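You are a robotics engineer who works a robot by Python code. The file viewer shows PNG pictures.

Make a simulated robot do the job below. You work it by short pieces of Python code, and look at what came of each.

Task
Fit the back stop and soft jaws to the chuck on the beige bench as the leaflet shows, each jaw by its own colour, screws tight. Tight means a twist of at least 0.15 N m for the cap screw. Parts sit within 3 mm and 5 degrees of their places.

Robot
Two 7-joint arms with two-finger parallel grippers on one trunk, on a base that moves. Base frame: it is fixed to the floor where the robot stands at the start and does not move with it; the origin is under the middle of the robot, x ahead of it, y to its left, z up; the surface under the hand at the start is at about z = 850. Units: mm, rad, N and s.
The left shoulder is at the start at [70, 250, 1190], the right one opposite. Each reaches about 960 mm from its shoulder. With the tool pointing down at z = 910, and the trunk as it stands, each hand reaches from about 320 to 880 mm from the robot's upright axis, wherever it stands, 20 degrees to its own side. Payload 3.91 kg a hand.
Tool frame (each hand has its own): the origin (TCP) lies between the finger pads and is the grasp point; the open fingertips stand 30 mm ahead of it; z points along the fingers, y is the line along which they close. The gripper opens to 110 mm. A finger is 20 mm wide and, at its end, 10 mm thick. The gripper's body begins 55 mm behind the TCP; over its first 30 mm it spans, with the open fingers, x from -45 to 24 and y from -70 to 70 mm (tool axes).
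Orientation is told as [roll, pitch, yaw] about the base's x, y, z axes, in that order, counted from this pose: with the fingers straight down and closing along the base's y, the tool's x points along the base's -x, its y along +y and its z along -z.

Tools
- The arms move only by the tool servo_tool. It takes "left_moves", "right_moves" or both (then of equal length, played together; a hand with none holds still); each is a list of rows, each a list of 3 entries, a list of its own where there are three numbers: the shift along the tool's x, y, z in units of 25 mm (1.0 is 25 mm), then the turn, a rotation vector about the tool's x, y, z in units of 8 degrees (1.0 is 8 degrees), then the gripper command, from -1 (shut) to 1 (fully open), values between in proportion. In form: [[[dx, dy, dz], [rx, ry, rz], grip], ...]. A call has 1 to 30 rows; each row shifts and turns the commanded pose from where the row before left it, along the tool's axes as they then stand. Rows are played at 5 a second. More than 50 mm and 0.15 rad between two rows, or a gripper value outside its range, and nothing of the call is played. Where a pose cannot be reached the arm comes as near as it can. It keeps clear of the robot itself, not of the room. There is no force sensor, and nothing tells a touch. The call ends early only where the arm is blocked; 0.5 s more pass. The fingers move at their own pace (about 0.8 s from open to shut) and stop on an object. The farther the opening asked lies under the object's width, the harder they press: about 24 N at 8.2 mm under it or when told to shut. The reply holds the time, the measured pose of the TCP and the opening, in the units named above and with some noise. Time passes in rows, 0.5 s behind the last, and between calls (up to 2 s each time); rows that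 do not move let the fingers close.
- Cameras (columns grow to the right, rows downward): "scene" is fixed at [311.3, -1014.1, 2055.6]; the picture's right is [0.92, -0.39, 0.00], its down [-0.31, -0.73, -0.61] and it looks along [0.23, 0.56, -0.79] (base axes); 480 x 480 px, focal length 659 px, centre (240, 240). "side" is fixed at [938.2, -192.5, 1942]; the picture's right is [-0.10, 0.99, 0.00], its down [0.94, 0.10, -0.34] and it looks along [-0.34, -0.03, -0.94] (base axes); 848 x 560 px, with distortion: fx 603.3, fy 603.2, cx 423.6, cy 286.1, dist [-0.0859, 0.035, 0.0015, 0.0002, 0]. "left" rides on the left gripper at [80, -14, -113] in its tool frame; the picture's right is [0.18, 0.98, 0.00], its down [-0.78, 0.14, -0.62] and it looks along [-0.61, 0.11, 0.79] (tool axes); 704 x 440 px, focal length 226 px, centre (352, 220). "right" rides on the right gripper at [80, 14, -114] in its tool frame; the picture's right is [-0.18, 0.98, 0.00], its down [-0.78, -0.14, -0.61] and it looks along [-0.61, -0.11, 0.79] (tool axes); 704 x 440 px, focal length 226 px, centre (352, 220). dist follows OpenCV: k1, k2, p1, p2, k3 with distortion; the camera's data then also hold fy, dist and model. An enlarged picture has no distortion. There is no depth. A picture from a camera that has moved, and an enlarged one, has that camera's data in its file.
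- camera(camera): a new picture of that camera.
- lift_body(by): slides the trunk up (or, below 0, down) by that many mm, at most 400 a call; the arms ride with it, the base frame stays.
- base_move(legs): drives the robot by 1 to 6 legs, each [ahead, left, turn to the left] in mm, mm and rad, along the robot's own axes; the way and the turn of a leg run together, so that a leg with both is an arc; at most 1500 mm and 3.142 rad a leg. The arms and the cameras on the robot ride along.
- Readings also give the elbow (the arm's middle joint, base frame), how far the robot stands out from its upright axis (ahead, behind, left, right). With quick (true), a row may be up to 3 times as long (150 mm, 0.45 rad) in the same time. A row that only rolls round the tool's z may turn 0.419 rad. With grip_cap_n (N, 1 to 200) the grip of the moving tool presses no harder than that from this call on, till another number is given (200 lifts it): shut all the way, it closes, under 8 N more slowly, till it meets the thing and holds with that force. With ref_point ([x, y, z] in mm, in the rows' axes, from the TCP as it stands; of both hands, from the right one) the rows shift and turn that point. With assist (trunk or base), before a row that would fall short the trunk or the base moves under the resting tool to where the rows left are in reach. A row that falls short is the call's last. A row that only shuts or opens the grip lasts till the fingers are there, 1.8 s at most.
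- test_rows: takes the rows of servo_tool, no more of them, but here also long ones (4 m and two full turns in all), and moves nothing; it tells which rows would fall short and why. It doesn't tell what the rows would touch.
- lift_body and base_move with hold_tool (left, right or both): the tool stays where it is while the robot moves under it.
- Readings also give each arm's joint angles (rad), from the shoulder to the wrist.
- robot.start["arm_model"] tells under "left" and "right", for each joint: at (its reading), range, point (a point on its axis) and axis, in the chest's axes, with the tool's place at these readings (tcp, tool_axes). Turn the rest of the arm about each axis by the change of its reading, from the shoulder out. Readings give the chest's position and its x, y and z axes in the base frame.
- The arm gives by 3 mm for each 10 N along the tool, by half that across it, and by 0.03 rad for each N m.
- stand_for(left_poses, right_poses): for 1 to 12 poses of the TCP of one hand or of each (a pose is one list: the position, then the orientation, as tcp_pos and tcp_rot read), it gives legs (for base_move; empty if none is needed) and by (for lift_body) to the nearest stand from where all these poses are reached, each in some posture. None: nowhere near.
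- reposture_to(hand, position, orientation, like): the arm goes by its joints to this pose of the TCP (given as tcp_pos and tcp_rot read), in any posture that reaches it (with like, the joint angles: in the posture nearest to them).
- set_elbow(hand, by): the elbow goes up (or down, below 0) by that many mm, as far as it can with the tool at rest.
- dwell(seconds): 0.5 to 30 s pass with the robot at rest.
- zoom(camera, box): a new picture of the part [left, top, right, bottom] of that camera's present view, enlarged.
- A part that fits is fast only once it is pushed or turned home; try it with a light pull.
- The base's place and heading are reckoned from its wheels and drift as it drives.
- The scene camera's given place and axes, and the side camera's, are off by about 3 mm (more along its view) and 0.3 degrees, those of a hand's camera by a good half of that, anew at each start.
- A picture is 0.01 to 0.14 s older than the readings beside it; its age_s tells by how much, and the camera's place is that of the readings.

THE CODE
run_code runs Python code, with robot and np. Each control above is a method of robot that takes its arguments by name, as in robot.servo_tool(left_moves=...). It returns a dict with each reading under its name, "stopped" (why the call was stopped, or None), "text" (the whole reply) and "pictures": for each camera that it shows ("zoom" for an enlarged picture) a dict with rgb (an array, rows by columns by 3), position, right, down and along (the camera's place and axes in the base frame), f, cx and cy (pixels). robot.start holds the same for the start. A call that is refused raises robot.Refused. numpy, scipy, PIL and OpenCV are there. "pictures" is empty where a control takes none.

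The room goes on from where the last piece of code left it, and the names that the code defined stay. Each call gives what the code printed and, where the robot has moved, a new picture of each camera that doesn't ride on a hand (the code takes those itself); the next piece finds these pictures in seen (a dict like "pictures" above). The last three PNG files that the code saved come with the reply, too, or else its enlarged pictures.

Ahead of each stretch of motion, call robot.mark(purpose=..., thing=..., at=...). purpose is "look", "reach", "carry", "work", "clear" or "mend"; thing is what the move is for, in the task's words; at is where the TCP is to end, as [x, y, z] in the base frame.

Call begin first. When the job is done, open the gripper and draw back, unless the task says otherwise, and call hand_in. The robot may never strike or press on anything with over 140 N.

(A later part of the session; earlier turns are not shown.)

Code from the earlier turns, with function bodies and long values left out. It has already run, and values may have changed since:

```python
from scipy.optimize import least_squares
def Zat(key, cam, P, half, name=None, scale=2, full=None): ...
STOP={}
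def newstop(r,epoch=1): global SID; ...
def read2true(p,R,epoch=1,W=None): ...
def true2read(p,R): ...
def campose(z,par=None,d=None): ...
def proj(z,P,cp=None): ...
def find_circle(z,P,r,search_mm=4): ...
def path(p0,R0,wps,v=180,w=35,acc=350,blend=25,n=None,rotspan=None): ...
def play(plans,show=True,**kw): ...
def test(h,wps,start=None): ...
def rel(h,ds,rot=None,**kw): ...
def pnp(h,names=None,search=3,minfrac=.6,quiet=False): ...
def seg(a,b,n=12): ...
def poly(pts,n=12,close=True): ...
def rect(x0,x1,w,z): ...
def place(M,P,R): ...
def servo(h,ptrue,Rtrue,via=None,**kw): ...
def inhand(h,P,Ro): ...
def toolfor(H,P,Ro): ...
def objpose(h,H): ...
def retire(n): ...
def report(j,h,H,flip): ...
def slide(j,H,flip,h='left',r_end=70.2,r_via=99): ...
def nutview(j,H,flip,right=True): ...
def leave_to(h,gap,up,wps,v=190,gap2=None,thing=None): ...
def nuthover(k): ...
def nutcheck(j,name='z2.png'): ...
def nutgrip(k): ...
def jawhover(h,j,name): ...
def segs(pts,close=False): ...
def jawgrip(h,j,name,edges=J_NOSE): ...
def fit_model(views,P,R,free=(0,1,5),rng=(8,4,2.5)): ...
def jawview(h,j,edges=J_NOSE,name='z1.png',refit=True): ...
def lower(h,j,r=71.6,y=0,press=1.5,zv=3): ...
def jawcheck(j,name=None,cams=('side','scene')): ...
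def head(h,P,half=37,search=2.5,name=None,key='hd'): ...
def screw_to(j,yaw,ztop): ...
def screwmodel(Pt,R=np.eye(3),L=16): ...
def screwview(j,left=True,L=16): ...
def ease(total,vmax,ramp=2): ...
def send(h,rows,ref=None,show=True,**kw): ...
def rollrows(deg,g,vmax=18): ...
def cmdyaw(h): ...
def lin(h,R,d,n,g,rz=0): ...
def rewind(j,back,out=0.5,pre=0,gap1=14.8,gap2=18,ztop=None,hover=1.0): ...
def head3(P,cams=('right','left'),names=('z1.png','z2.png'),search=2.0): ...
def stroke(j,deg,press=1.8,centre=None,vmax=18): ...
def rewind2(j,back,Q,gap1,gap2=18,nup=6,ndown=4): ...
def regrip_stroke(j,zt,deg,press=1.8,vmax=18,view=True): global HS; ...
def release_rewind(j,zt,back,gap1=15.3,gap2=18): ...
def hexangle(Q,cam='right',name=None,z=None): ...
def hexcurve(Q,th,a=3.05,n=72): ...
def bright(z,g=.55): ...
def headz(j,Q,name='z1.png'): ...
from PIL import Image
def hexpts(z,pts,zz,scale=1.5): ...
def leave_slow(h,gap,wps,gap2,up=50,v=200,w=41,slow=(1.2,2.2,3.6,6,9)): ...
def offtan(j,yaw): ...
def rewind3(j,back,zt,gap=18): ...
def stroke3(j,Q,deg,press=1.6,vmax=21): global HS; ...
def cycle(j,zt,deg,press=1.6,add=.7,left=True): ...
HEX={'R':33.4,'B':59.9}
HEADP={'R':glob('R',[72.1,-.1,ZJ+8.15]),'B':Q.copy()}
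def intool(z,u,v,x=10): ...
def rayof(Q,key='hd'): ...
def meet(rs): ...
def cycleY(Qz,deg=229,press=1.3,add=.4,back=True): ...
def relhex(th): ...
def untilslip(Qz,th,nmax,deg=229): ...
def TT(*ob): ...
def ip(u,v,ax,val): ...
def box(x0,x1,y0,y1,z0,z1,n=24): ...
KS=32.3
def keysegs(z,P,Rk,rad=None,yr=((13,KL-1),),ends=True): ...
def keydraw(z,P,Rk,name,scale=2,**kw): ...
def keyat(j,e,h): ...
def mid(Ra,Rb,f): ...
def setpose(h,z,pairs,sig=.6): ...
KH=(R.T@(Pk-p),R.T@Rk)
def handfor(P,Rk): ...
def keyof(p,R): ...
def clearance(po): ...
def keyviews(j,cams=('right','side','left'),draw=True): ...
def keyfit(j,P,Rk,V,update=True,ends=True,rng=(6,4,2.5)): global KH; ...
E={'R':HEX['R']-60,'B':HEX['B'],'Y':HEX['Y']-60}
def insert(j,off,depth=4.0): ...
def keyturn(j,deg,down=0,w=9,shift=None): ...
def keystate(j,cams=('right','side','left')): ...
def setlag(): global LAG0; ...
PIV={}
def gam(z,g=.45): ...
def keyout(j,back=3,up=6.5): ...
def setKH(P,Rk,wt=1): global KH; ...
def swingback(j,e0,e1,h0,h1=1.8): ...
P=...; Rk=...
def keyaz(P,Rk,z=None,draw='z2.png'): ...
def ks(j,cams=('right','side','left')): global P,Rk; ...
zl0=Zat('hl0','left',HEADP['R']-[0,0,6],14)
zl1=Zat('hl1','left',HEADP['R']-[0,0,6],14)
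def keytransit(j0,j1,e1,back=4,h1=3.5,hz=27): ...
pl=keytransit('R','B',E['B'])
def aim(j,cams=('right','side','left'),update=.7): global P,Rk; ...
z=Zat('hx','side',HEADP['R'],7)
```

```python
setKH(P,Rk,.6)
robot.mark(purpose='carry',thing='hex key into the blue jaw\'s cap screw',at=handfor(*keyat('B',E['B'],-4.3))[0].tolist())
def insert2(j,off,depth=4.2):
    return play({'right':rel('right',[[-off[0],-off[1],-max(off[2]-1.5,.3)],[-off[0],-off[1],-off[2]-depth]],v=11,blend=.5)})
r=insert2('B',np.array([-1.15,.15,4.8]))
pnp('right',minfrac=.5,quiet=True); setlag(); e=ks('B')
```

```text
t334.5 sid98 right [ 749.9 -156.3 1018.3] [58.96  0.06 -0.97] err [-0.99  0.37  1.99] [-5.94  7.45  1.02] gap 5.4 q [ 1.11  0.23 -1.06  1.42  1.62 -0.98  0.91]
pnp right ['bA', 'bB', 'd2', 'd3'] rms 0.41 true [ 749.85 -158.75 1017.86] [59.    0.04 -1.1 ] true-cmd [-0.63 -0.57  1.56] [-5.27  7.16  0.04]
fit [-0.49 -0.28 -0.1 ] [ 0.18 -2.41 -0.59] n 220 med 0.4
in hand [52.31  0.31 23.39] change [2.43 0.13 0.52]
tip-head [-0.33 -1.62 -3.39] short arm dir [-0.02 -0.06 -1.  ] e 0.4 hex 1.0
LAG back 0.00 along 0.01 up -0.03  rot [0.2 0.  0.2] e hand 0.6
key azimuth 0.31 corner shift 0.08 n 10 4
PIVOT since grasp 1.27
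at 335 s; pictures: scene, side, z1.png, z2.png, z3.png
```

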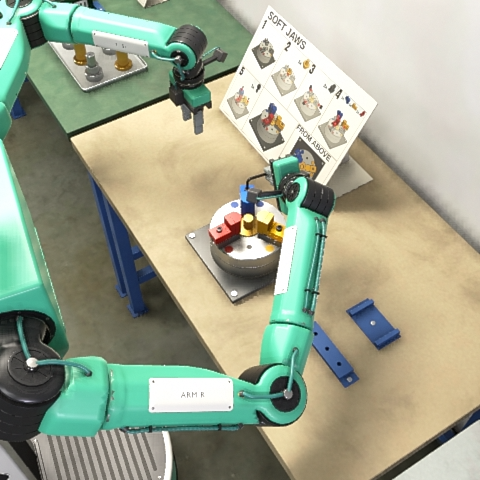

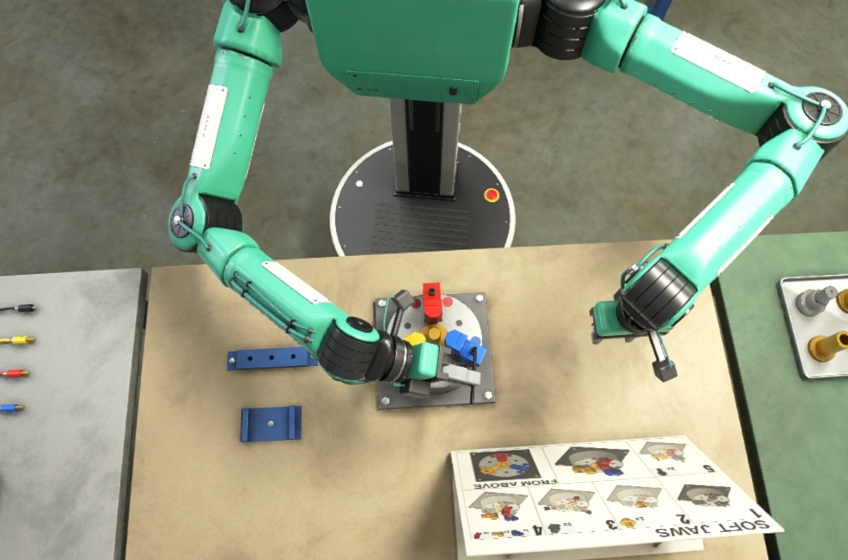

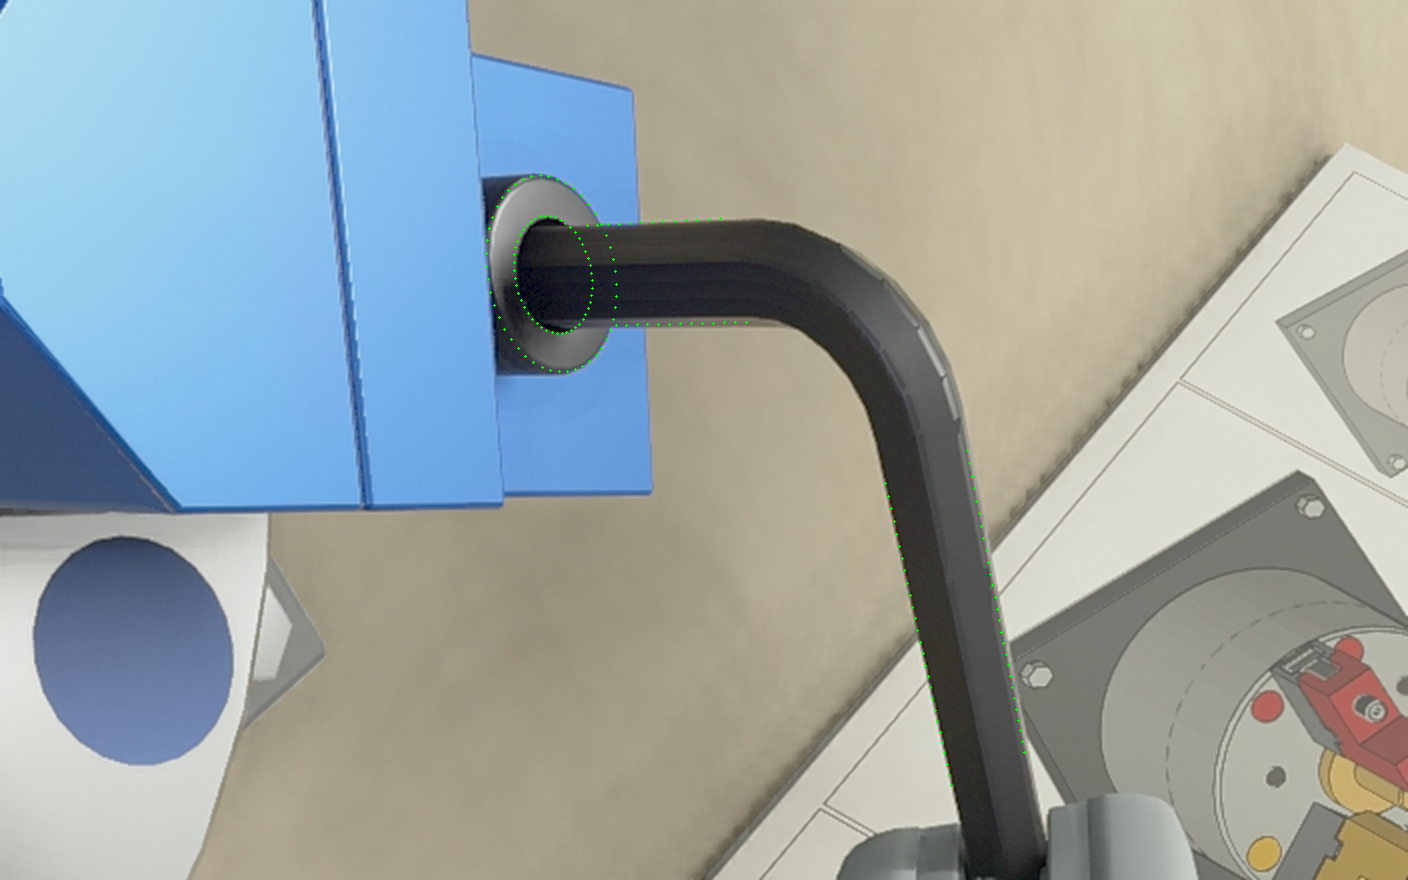

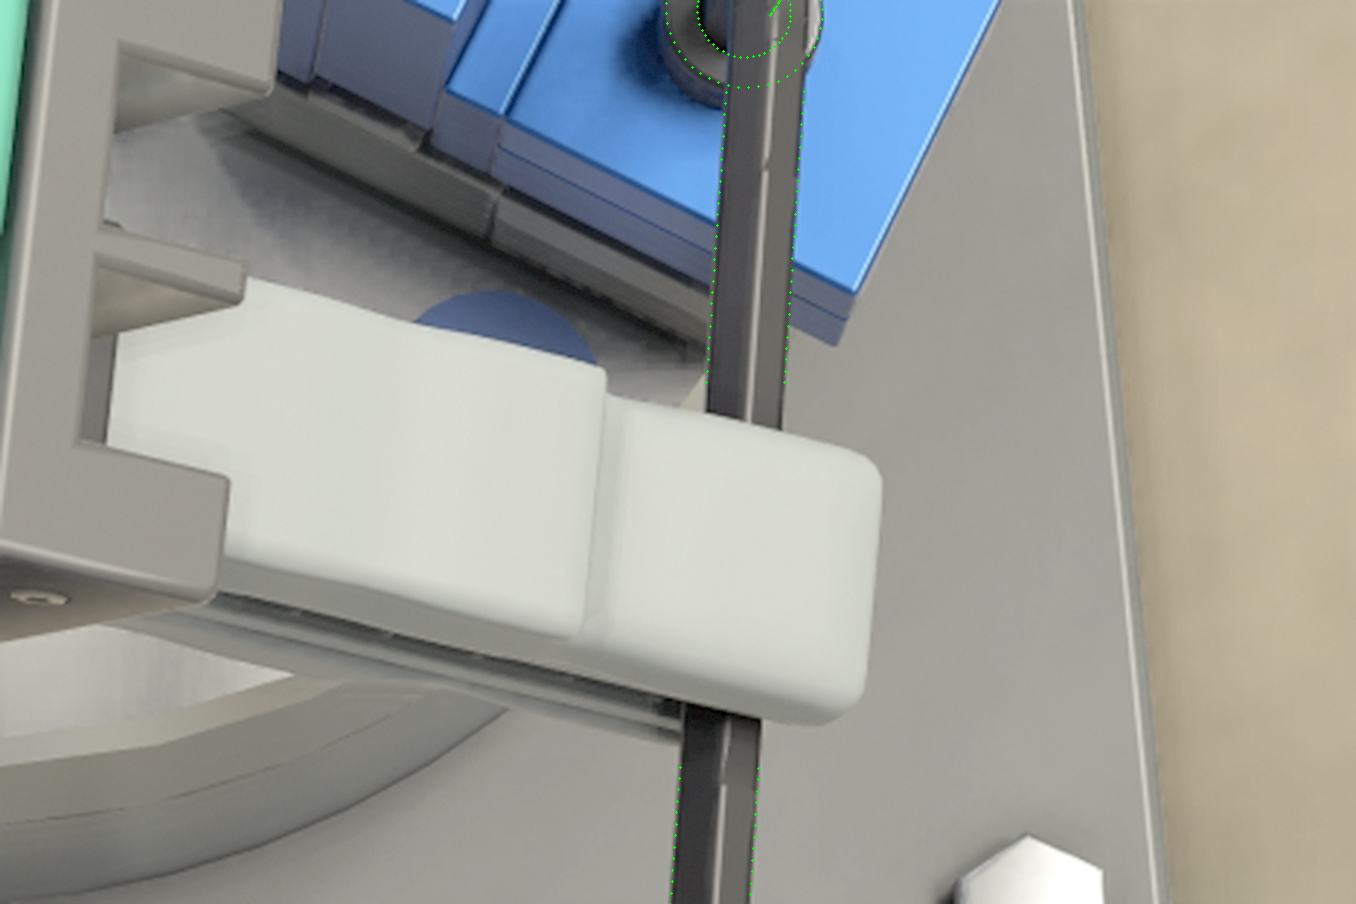

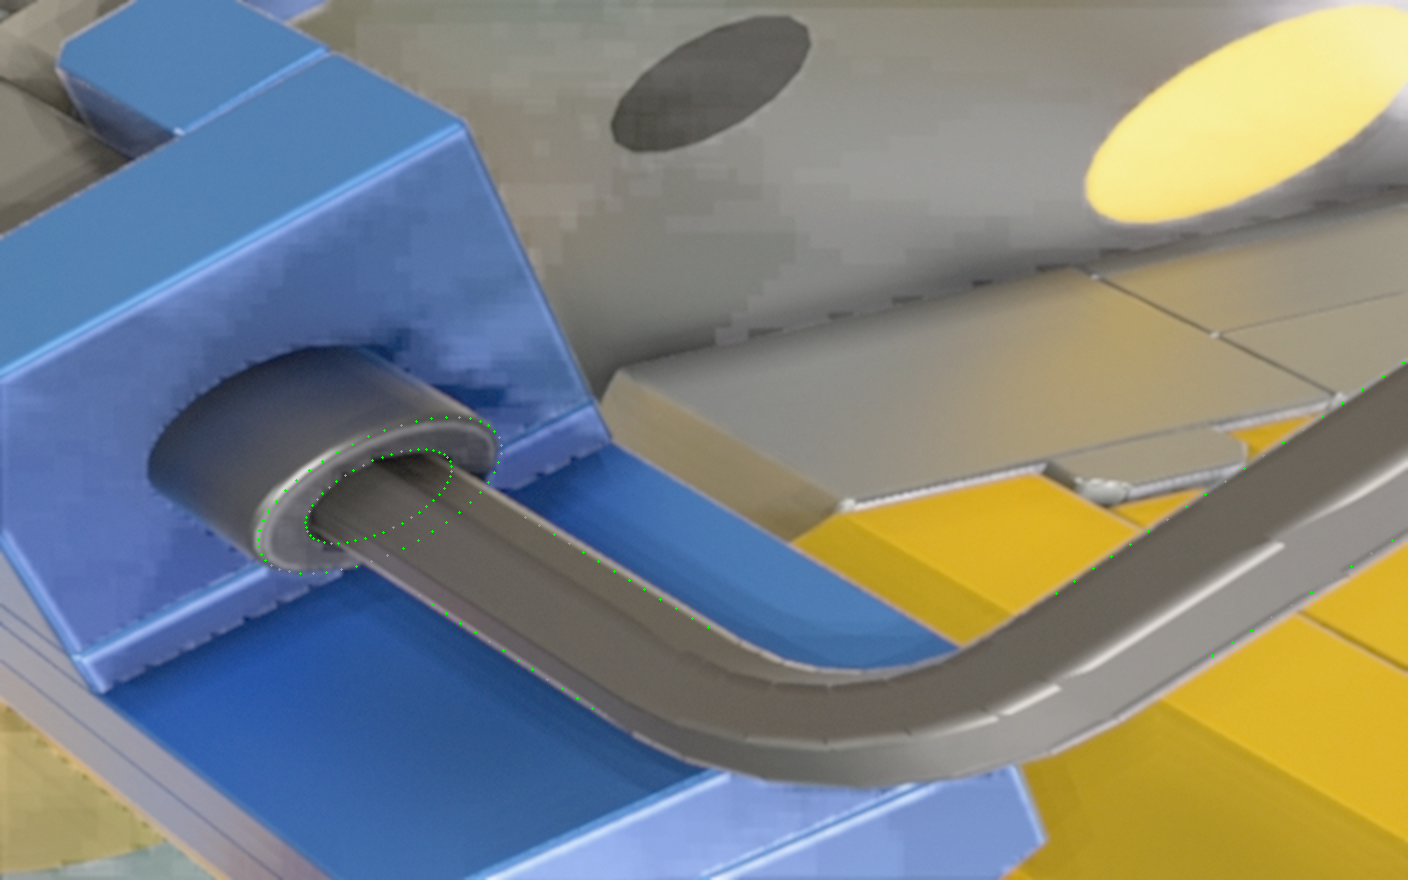

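```python
robot.mark(purpose='work',thing='cap screw of the blue jaw, with the hex key',at=handfor(*keyat('B',-85,-4.3))[0].tolist())
r=keyturn('B',45,down=.7,w=20); e=ks('B')
```

```text
t337.3 sid99 right [ 721.6 -187.1 1018.6] [ 59.64  -0.74 -46.07] err [0.77 0.48 2.99] [-0.68 -8.89 -0.51] gap 5.4 q [ 0.97  0.29 -1.09  1.87  0.5  -1.08  2.17]
pnp right ['bA', 'd1', 'd2', 'd3'] rms 0.21 true [ 720.37 -188.28 1017.3 ] [ 59.63  -0.72 -46.06] true-cmd [-0.02  0.77  1.7 ] [-0.45 -8.4   0.88]
fit [-0.29 -0.3   1.28] [-1.66  0.03 -0.3 ] n 265 med 0.64
in hand [52.29 -0.56 22.29] change [-0.04  1.58 -0.56]
tip-head [ 0.01  0.26 -4.67] short arm dir [-0.01 -0.   -1.  ] e -42.7 hex 1.0
LAG back 1.41 along -0.45 up 0.10  rot [  5.  -15.5   1. ] e hand -44.4
key azimuth -42.77 corner shift -1.31 n 8 12
PIVOT since grasp 3.15
at 337 s; pictures: scene, side, z1.png, z2.png, z3.png
```

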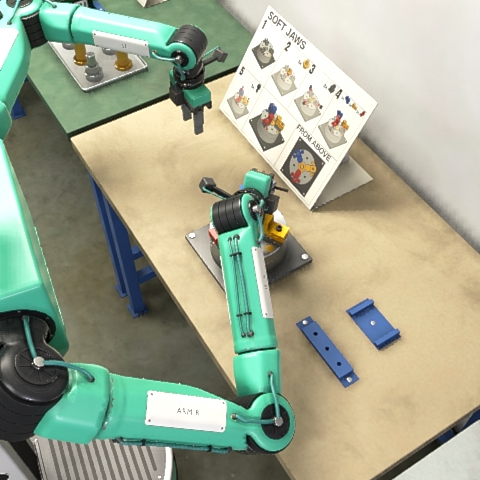

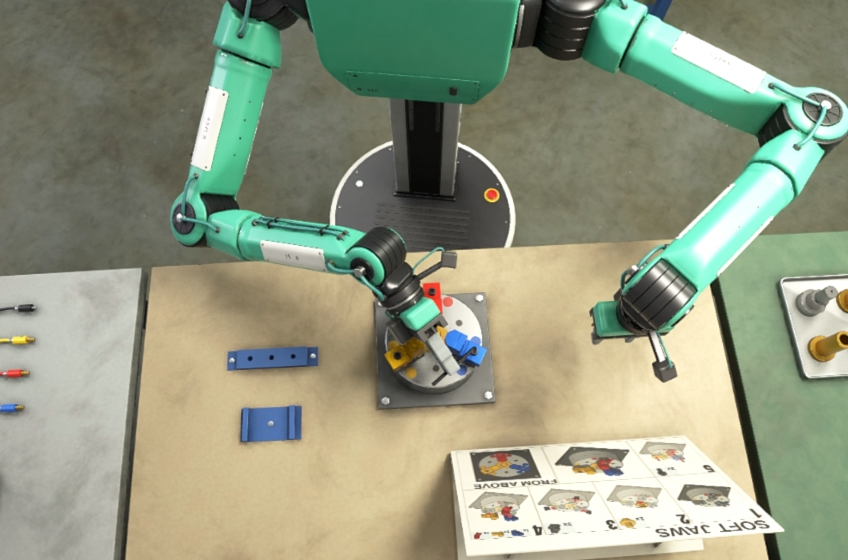

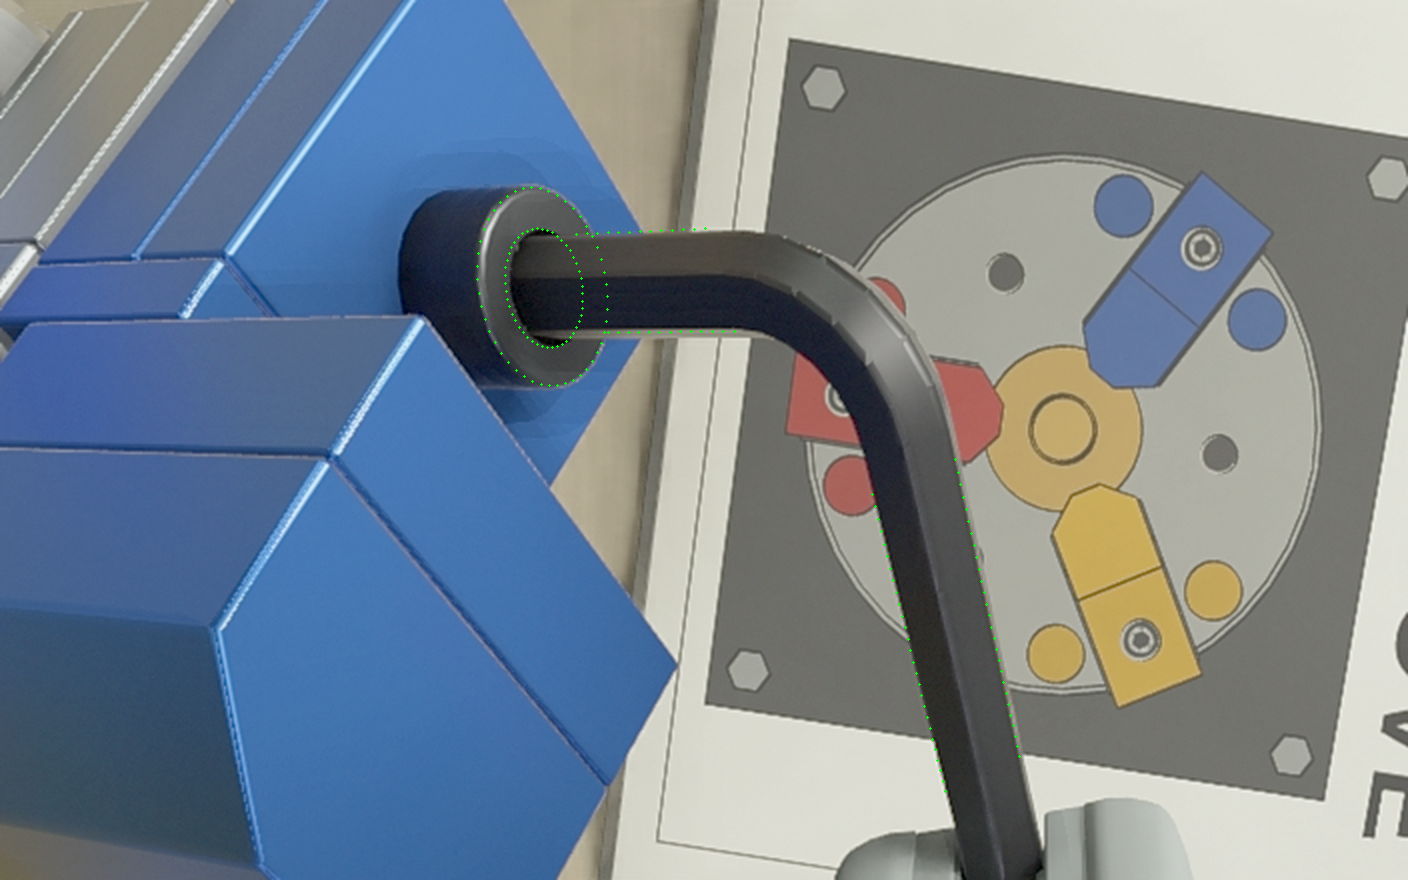

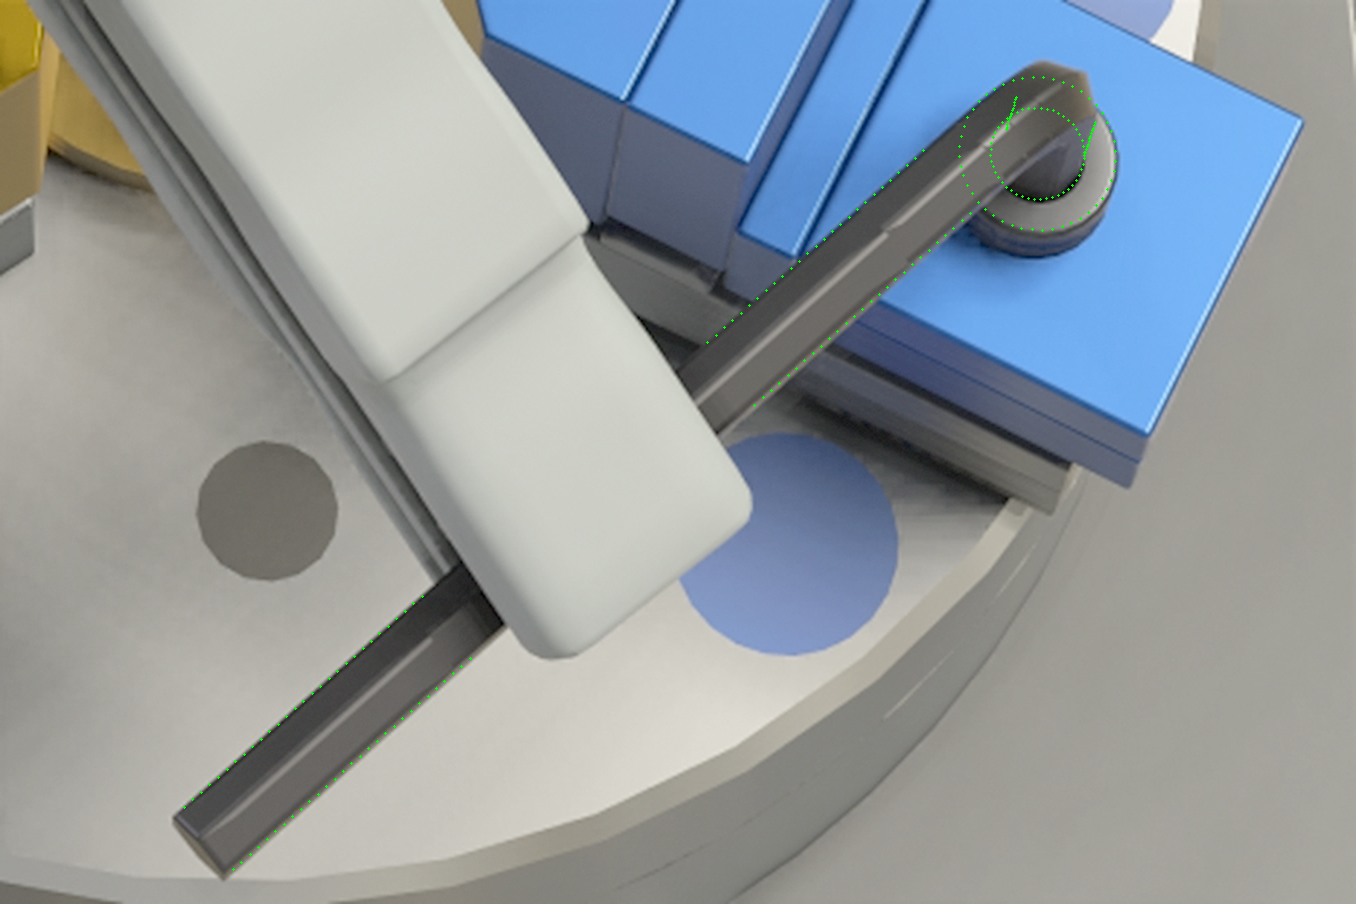

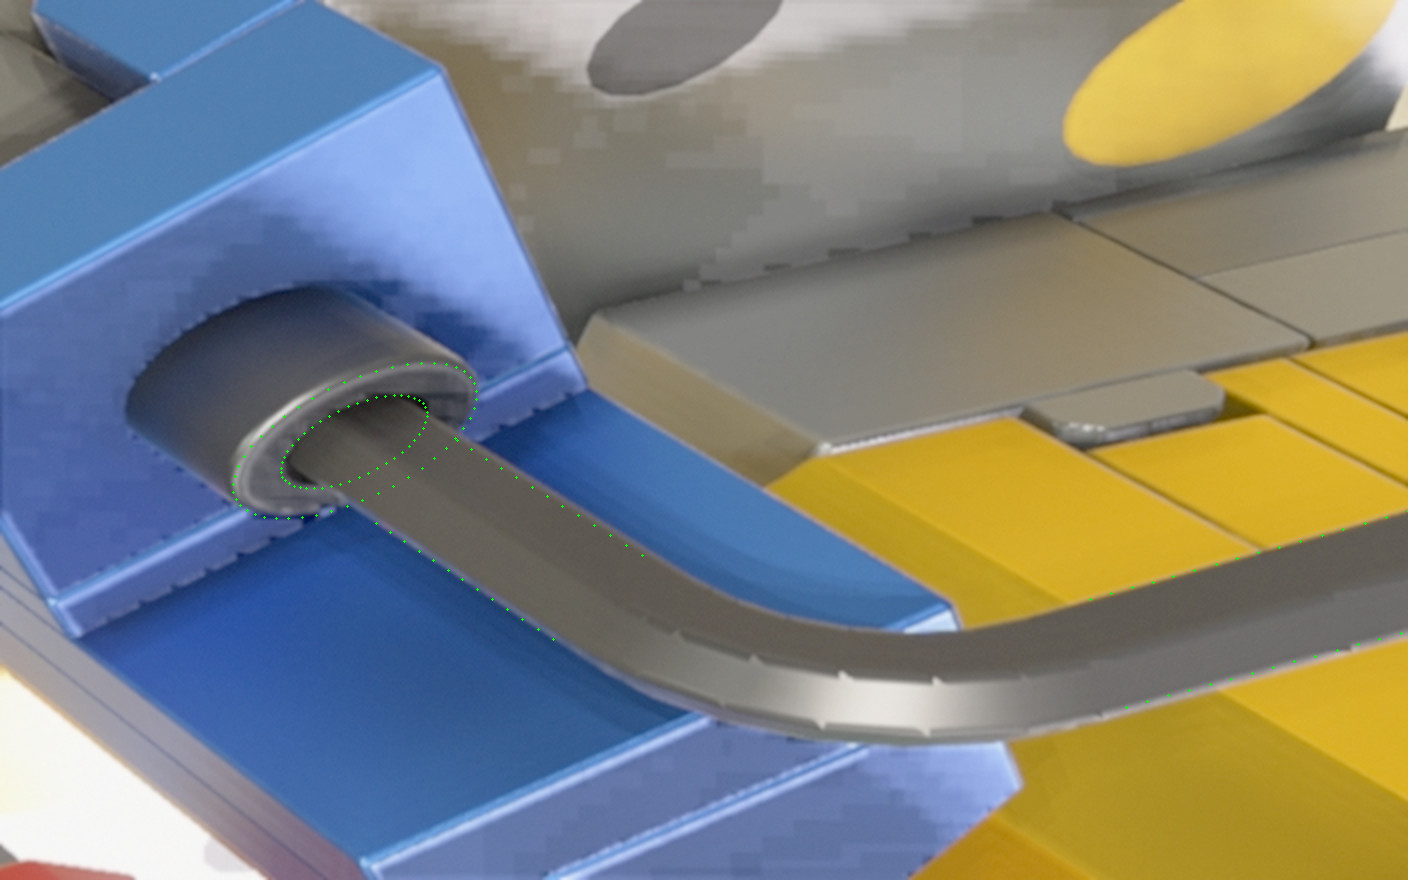

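```python
po=[true2read(*handfor(*keyat('B',e,-4.6))) for e in(-60,-70,-78,-84)]; print(clearance(po))
r=keyturn('B',36,w=20); e=ks('B')
```

```text
[(-5, 213), (-5, 216), (-5, 216), (-5, 216)]
t339.4 sid100 right [ 687.9 -191.5 1016.6] [ 59.76  -0.34 -81.99] err [ 1.74 -0.71  0.99] [ 1.44 -7.8   0.8 ] gap 5.5 q [ 0.89  0.07 -1.14  1.92 -0.06 -1.68  2.62]
pnp right ['rB', 'yB', 'bA', 'd2'] rms 0.21 true [ 686.44 -192.13 1017.22] [ 59.78  -0.35 -81.91] true-cmd [0.73 0.09 1.61] [ 1.38 -8.26  3.54]
fit [ 0.03 -0.24  1.13] [-1.43 -0.92  0.25] n 267 med 0.48
in hand [52.24 -0.76 22.59] change [ 0.89  1.11 -0.96]
tip-head [-0.18  0.06 -4.69] short arm dir [-0.02 -0.   -1.  ] e -78.8 hex 1.0
LAG back 1.48 along -0.38 up 0.02  rot [  6.9 -15.4   3.7] e hand -80.2
key azimuth -78.75 corner shift -1.24 n 11 12
PIVOT since grasp 3.02
at 339 s; pictures: scene, side, z1.png, z2.png, z3.png
```

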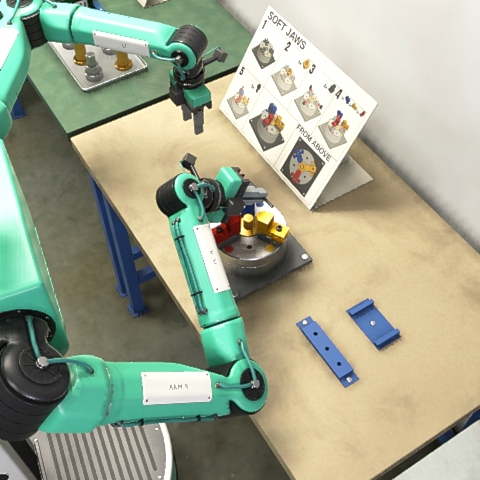

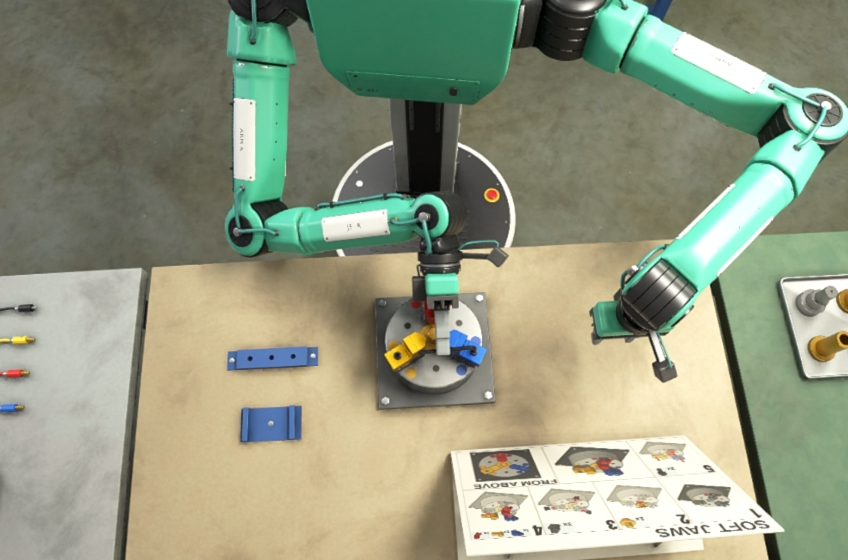

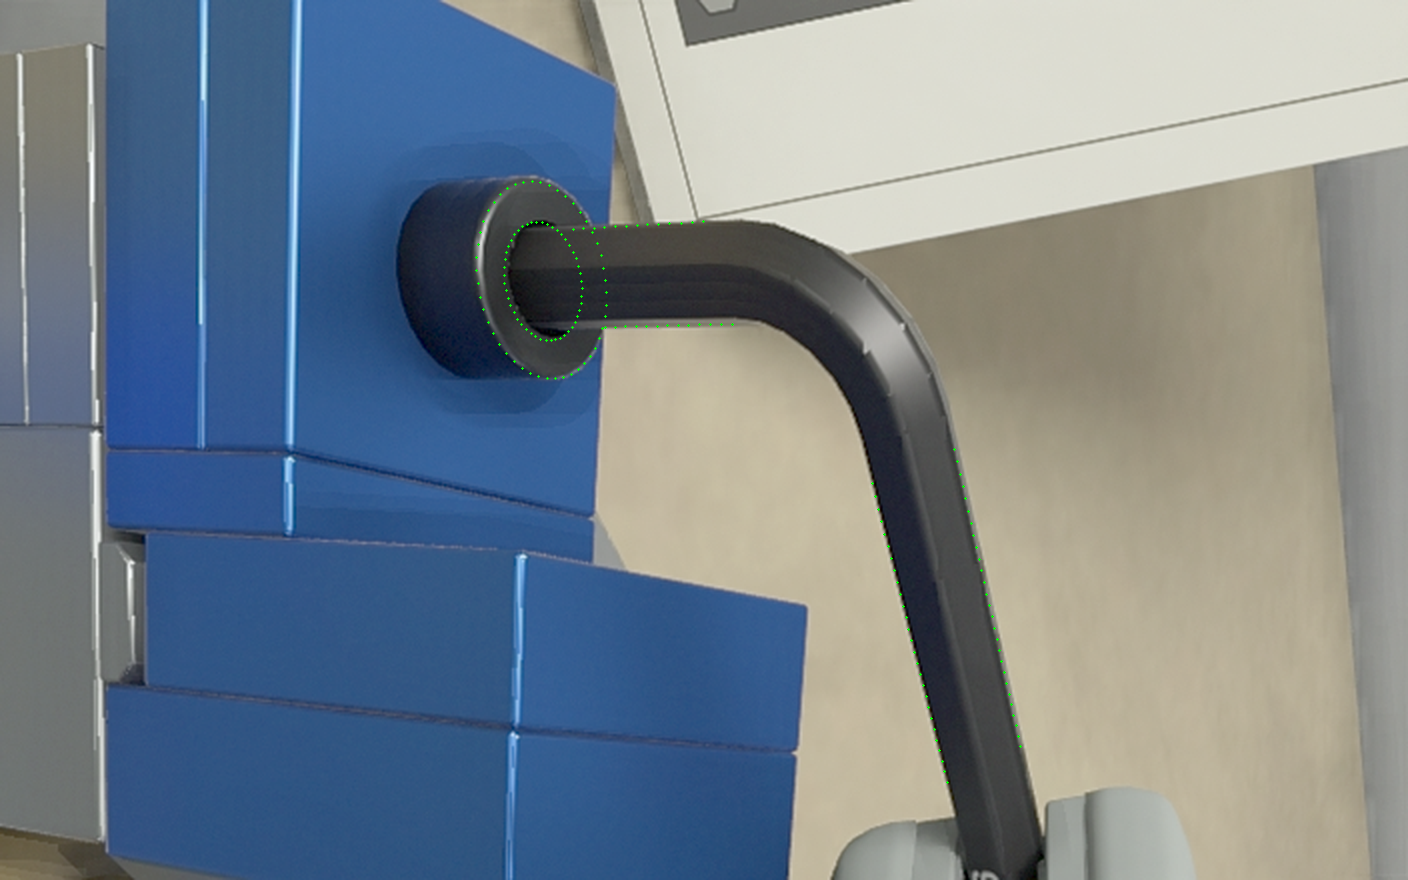

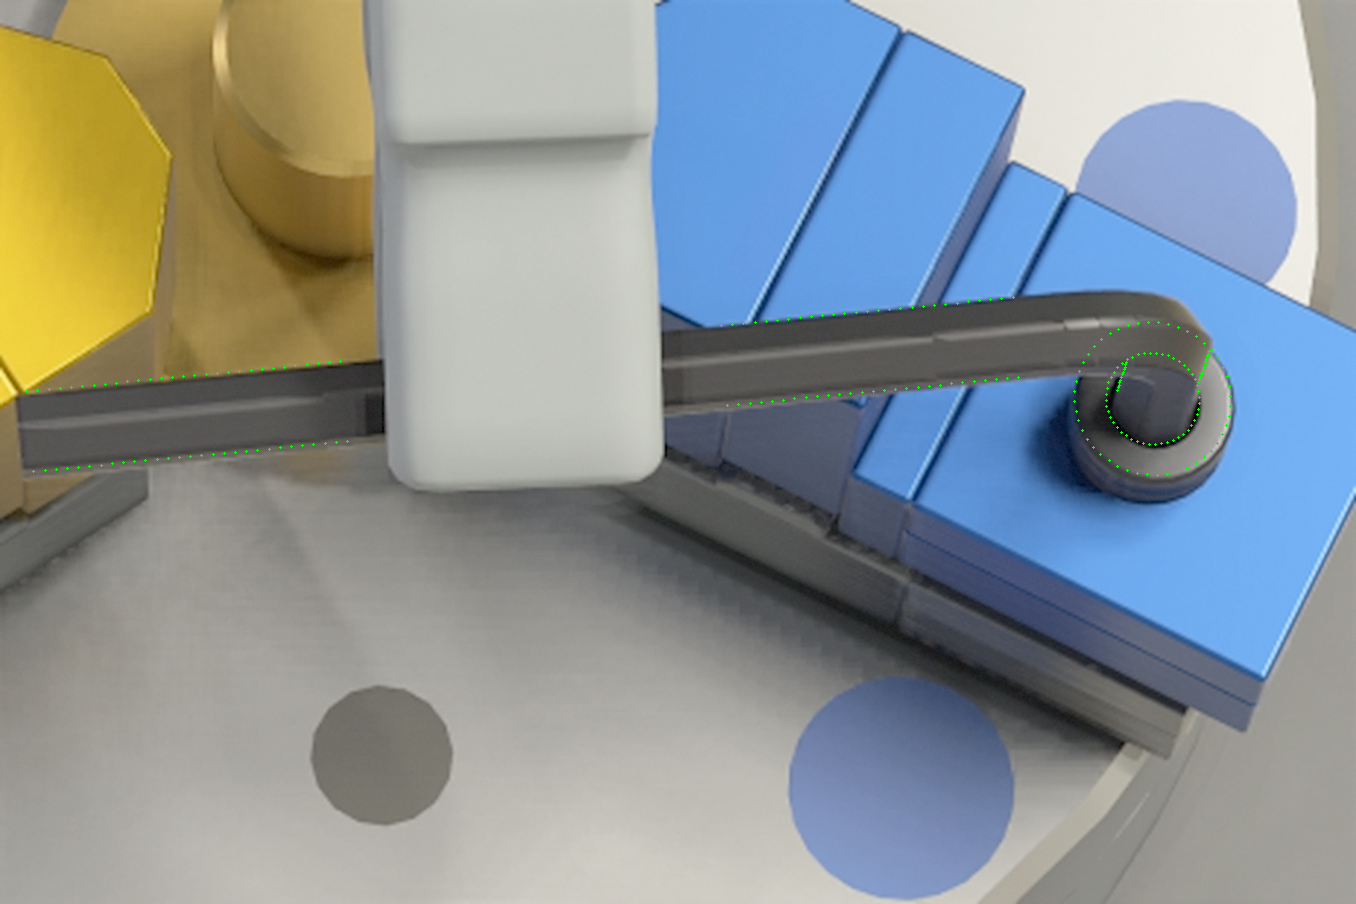

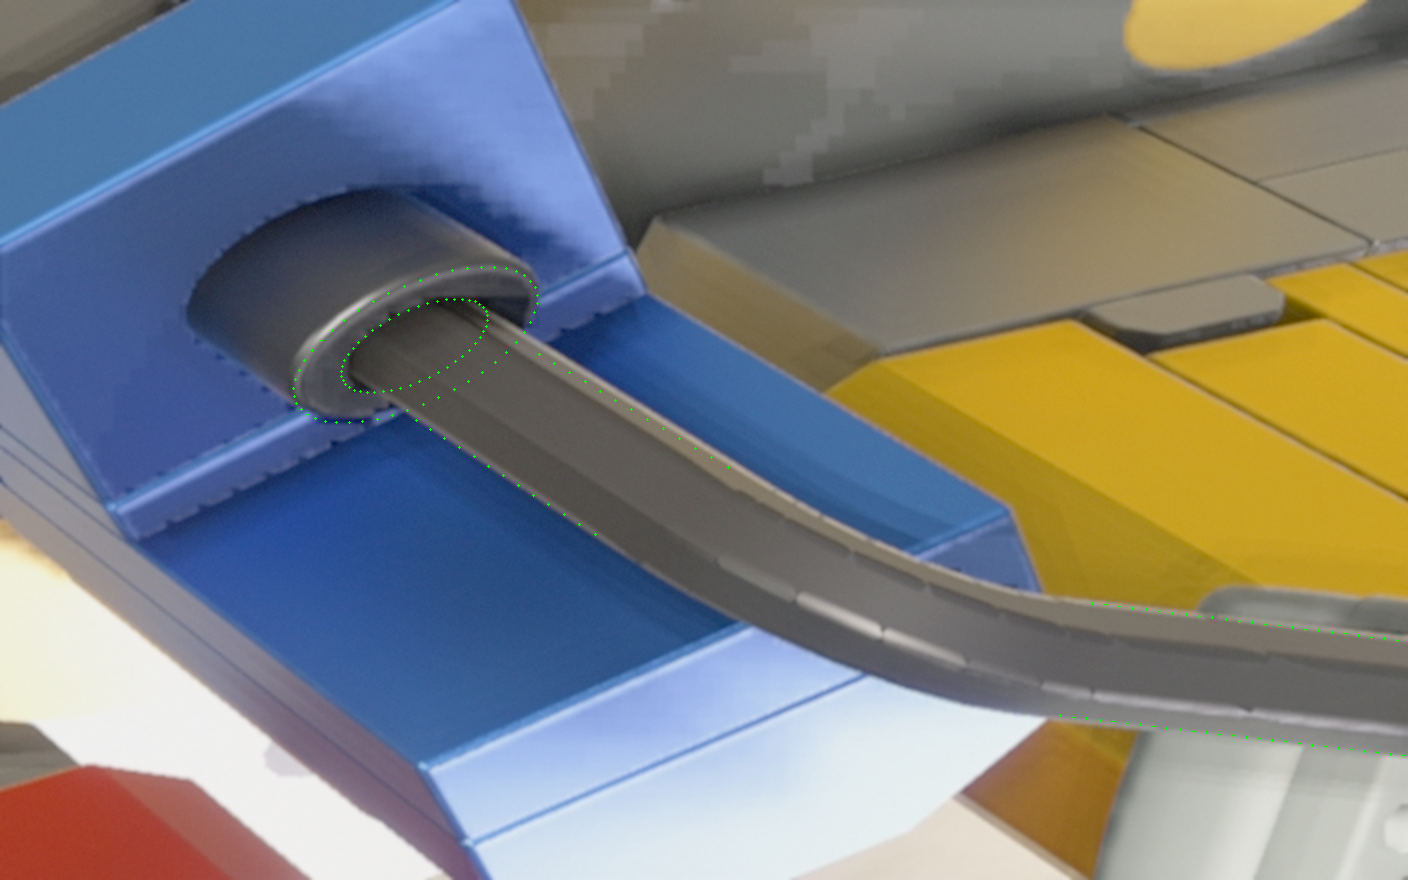

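```python
kh_loaded=KH; setKH(P,Rk,.35); print(KH[0])
E['Y']=HEX['Y']-60; pl=keytransit('B','Y',E['Y'],back=4.5); print(len(pl[0]),[c[0] for c in clearance(pl[0])])
test('right',[read2true(*pl[0][k]) for k in(6,10,-1)]+[handfor(*keyat('Y',e,-4.4)) for e in(-30,-50,-70,-85,-95,-104)])
robot.mark(purpose='carry',thing='hex key to the yellow jaw\'s cap screw',at=handfor(*keyat('Y',E['Y'],3.5))[0].tolist())
if min(c[0] for c in clearance(pl[0])[5:-2])>=6:
    r=play({'right':pl}); offh,offv=aim('Y',('right','side'))
    z=Zat('hx','side',HEADP['B'],7); HEX['B']=hexangle(HEADP['B'],'side',z=z)
```

```text
[52.11 -0.37 23.22]
17 [-7, -7, -5, -1, 4, 18, 24, 11, 11, 12, 12, 12, 12, 26, 21, 7, 2]
every row is in reach
t343.2 sid101 right [ 759.4 -296.3 1025.7] [ 60.56  -0.63 -19.42] err [-1.22 -0.23  0.85] [ 1.5  -1.16 -5.28] gap 5.4 q [ 1.01  0.55 -0.98  1.72  1.44 -0.87  1.21]
pnp right ['yA'] rms 0.01 true [ 758.95 -297.95 1025.67] [ 60.56  -0.63 -19.5 ] true-cmd [-1.08 -0.35  0.81] [ 1.45 -1.22 -5.26]
tip-head (hand) [-0.44  0.53  3.82]
fit [-0.66 -0.78  0.84] [-0.57  1.14  0.08] n 231 med 0.55
in hand [52.85 -0.22 22.13] change [-1.14  0.47 -0.3 ]
tip-head [-1.2   0.56  4.48] short arm dir [ 0.01  0.02 -1.  ] e -16.7 hex 43.0
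hex 49.2 argmax 48 contrast 8.7 rel. to hand 8.6
at 343 s; pictures: scene, side, z1.png, z2.png
```

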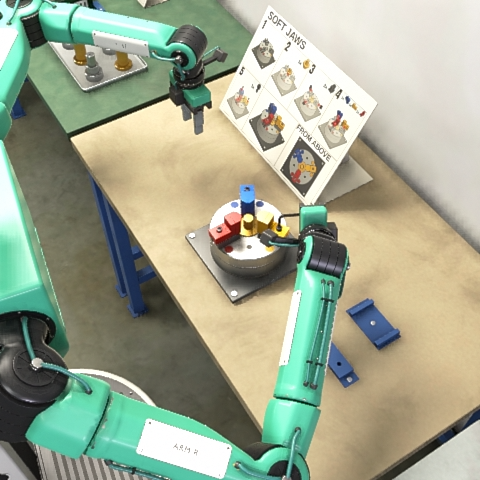

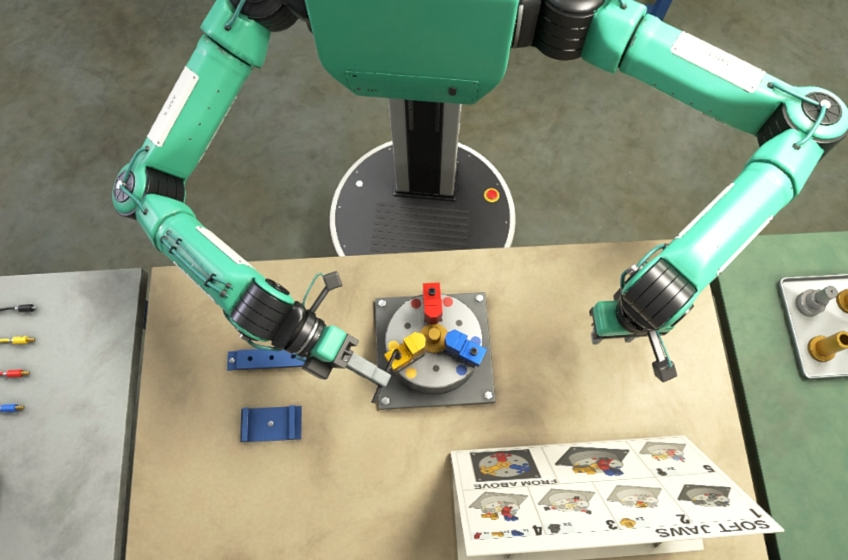

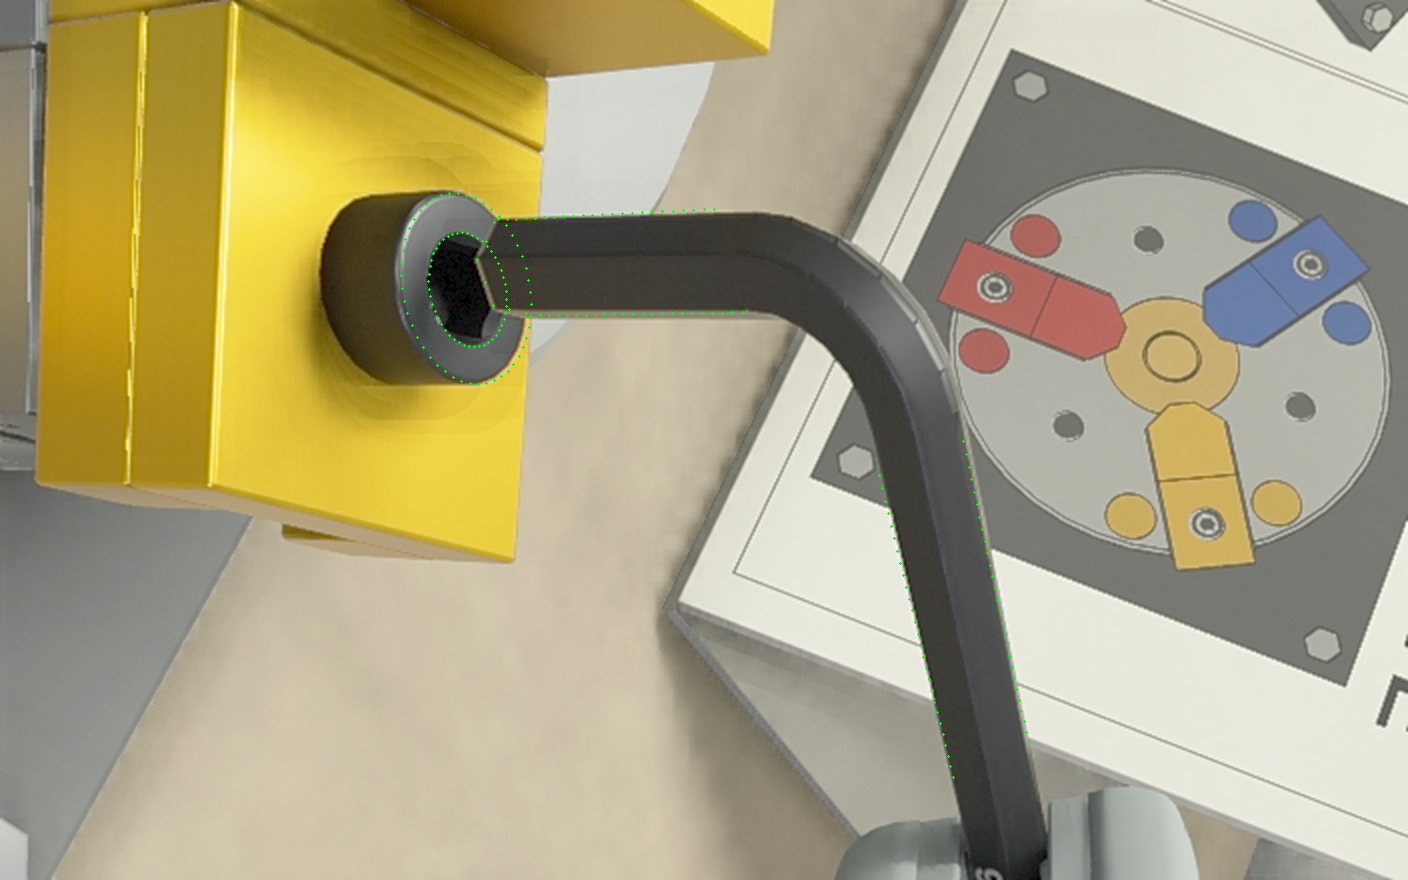

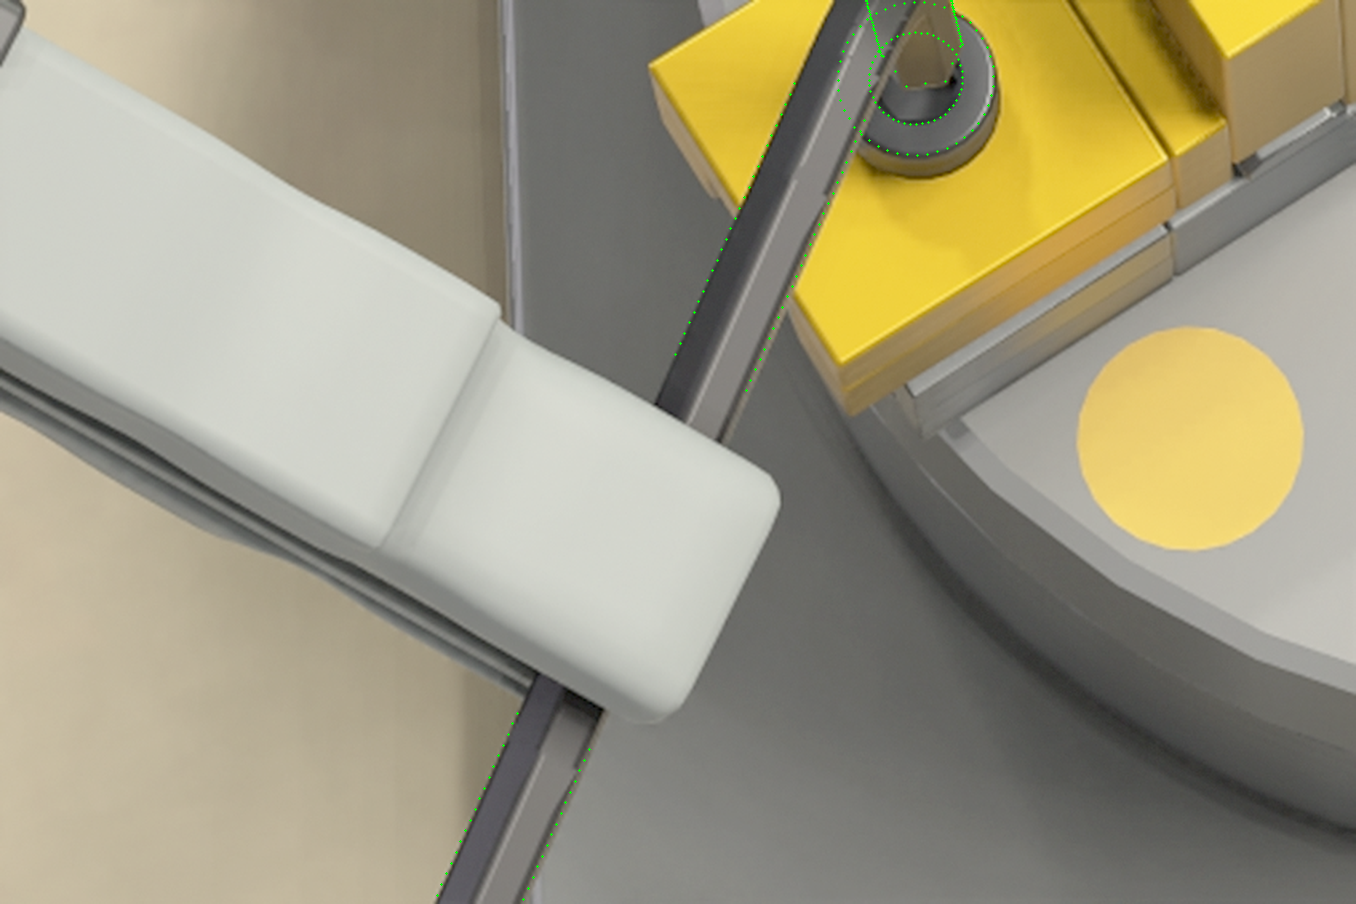

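```python
z=Zat('kvright','right',P+Rk@np.array([20,8,0]),42); c,fr,dr,o=find_circle(z,HEADP['Y'],6.3,1.0); print(c*2,fr,dr,proj(z,HEADP['Y'])*2)
d0=STOP[SID]['right']['d'].copy()
def res(d): return np.concatenate([(proj(z,HEADP['Y'],campose(z,None,d))-c)/.3,(d-d0)/[.6,.6,.6,.001,.001,.001]])
if fr>.35: STOP[SID]['right']['d']=least_squares(res,d0,x_scale=[1,1,1,.001,.001,.001]).x; print(STOP[SID]['right']['d']-d0)
V={'right':z,'side':Zat('kvside','side',P+Rk@np.array([15,28,0]),24),'scene':Zat('kvscene','scene',P+Rk@np.array([20,8,0]),13)}
P,Rk=keyfit('Y',P,Rk,V,update=False,ends=True,rng=(4,3,2.5)); offv=P+Rk[:,0]*KS-HEADP['Y']
```

```text
[461.88 337.29] 0.4166666666666667 0.05234043782856904 [469.44 339.17]
[ 0.27  0.18  0.3   0.   -0.   -0.  ]
fit [-0.74  0.55 -0.05] [ 0.07 -0.28 -0.71] n 331 med 0.5
in hand [52.49  0.06 21.74] change [-0.83  0.76  0.33]
tip-head [-1.1   0.4   5.22] short arm dir [-0.    0.02 -1.  ] e -16.8 hex 43.0
at 343 s; pictures: z1.png, z2.png, z3.png
```

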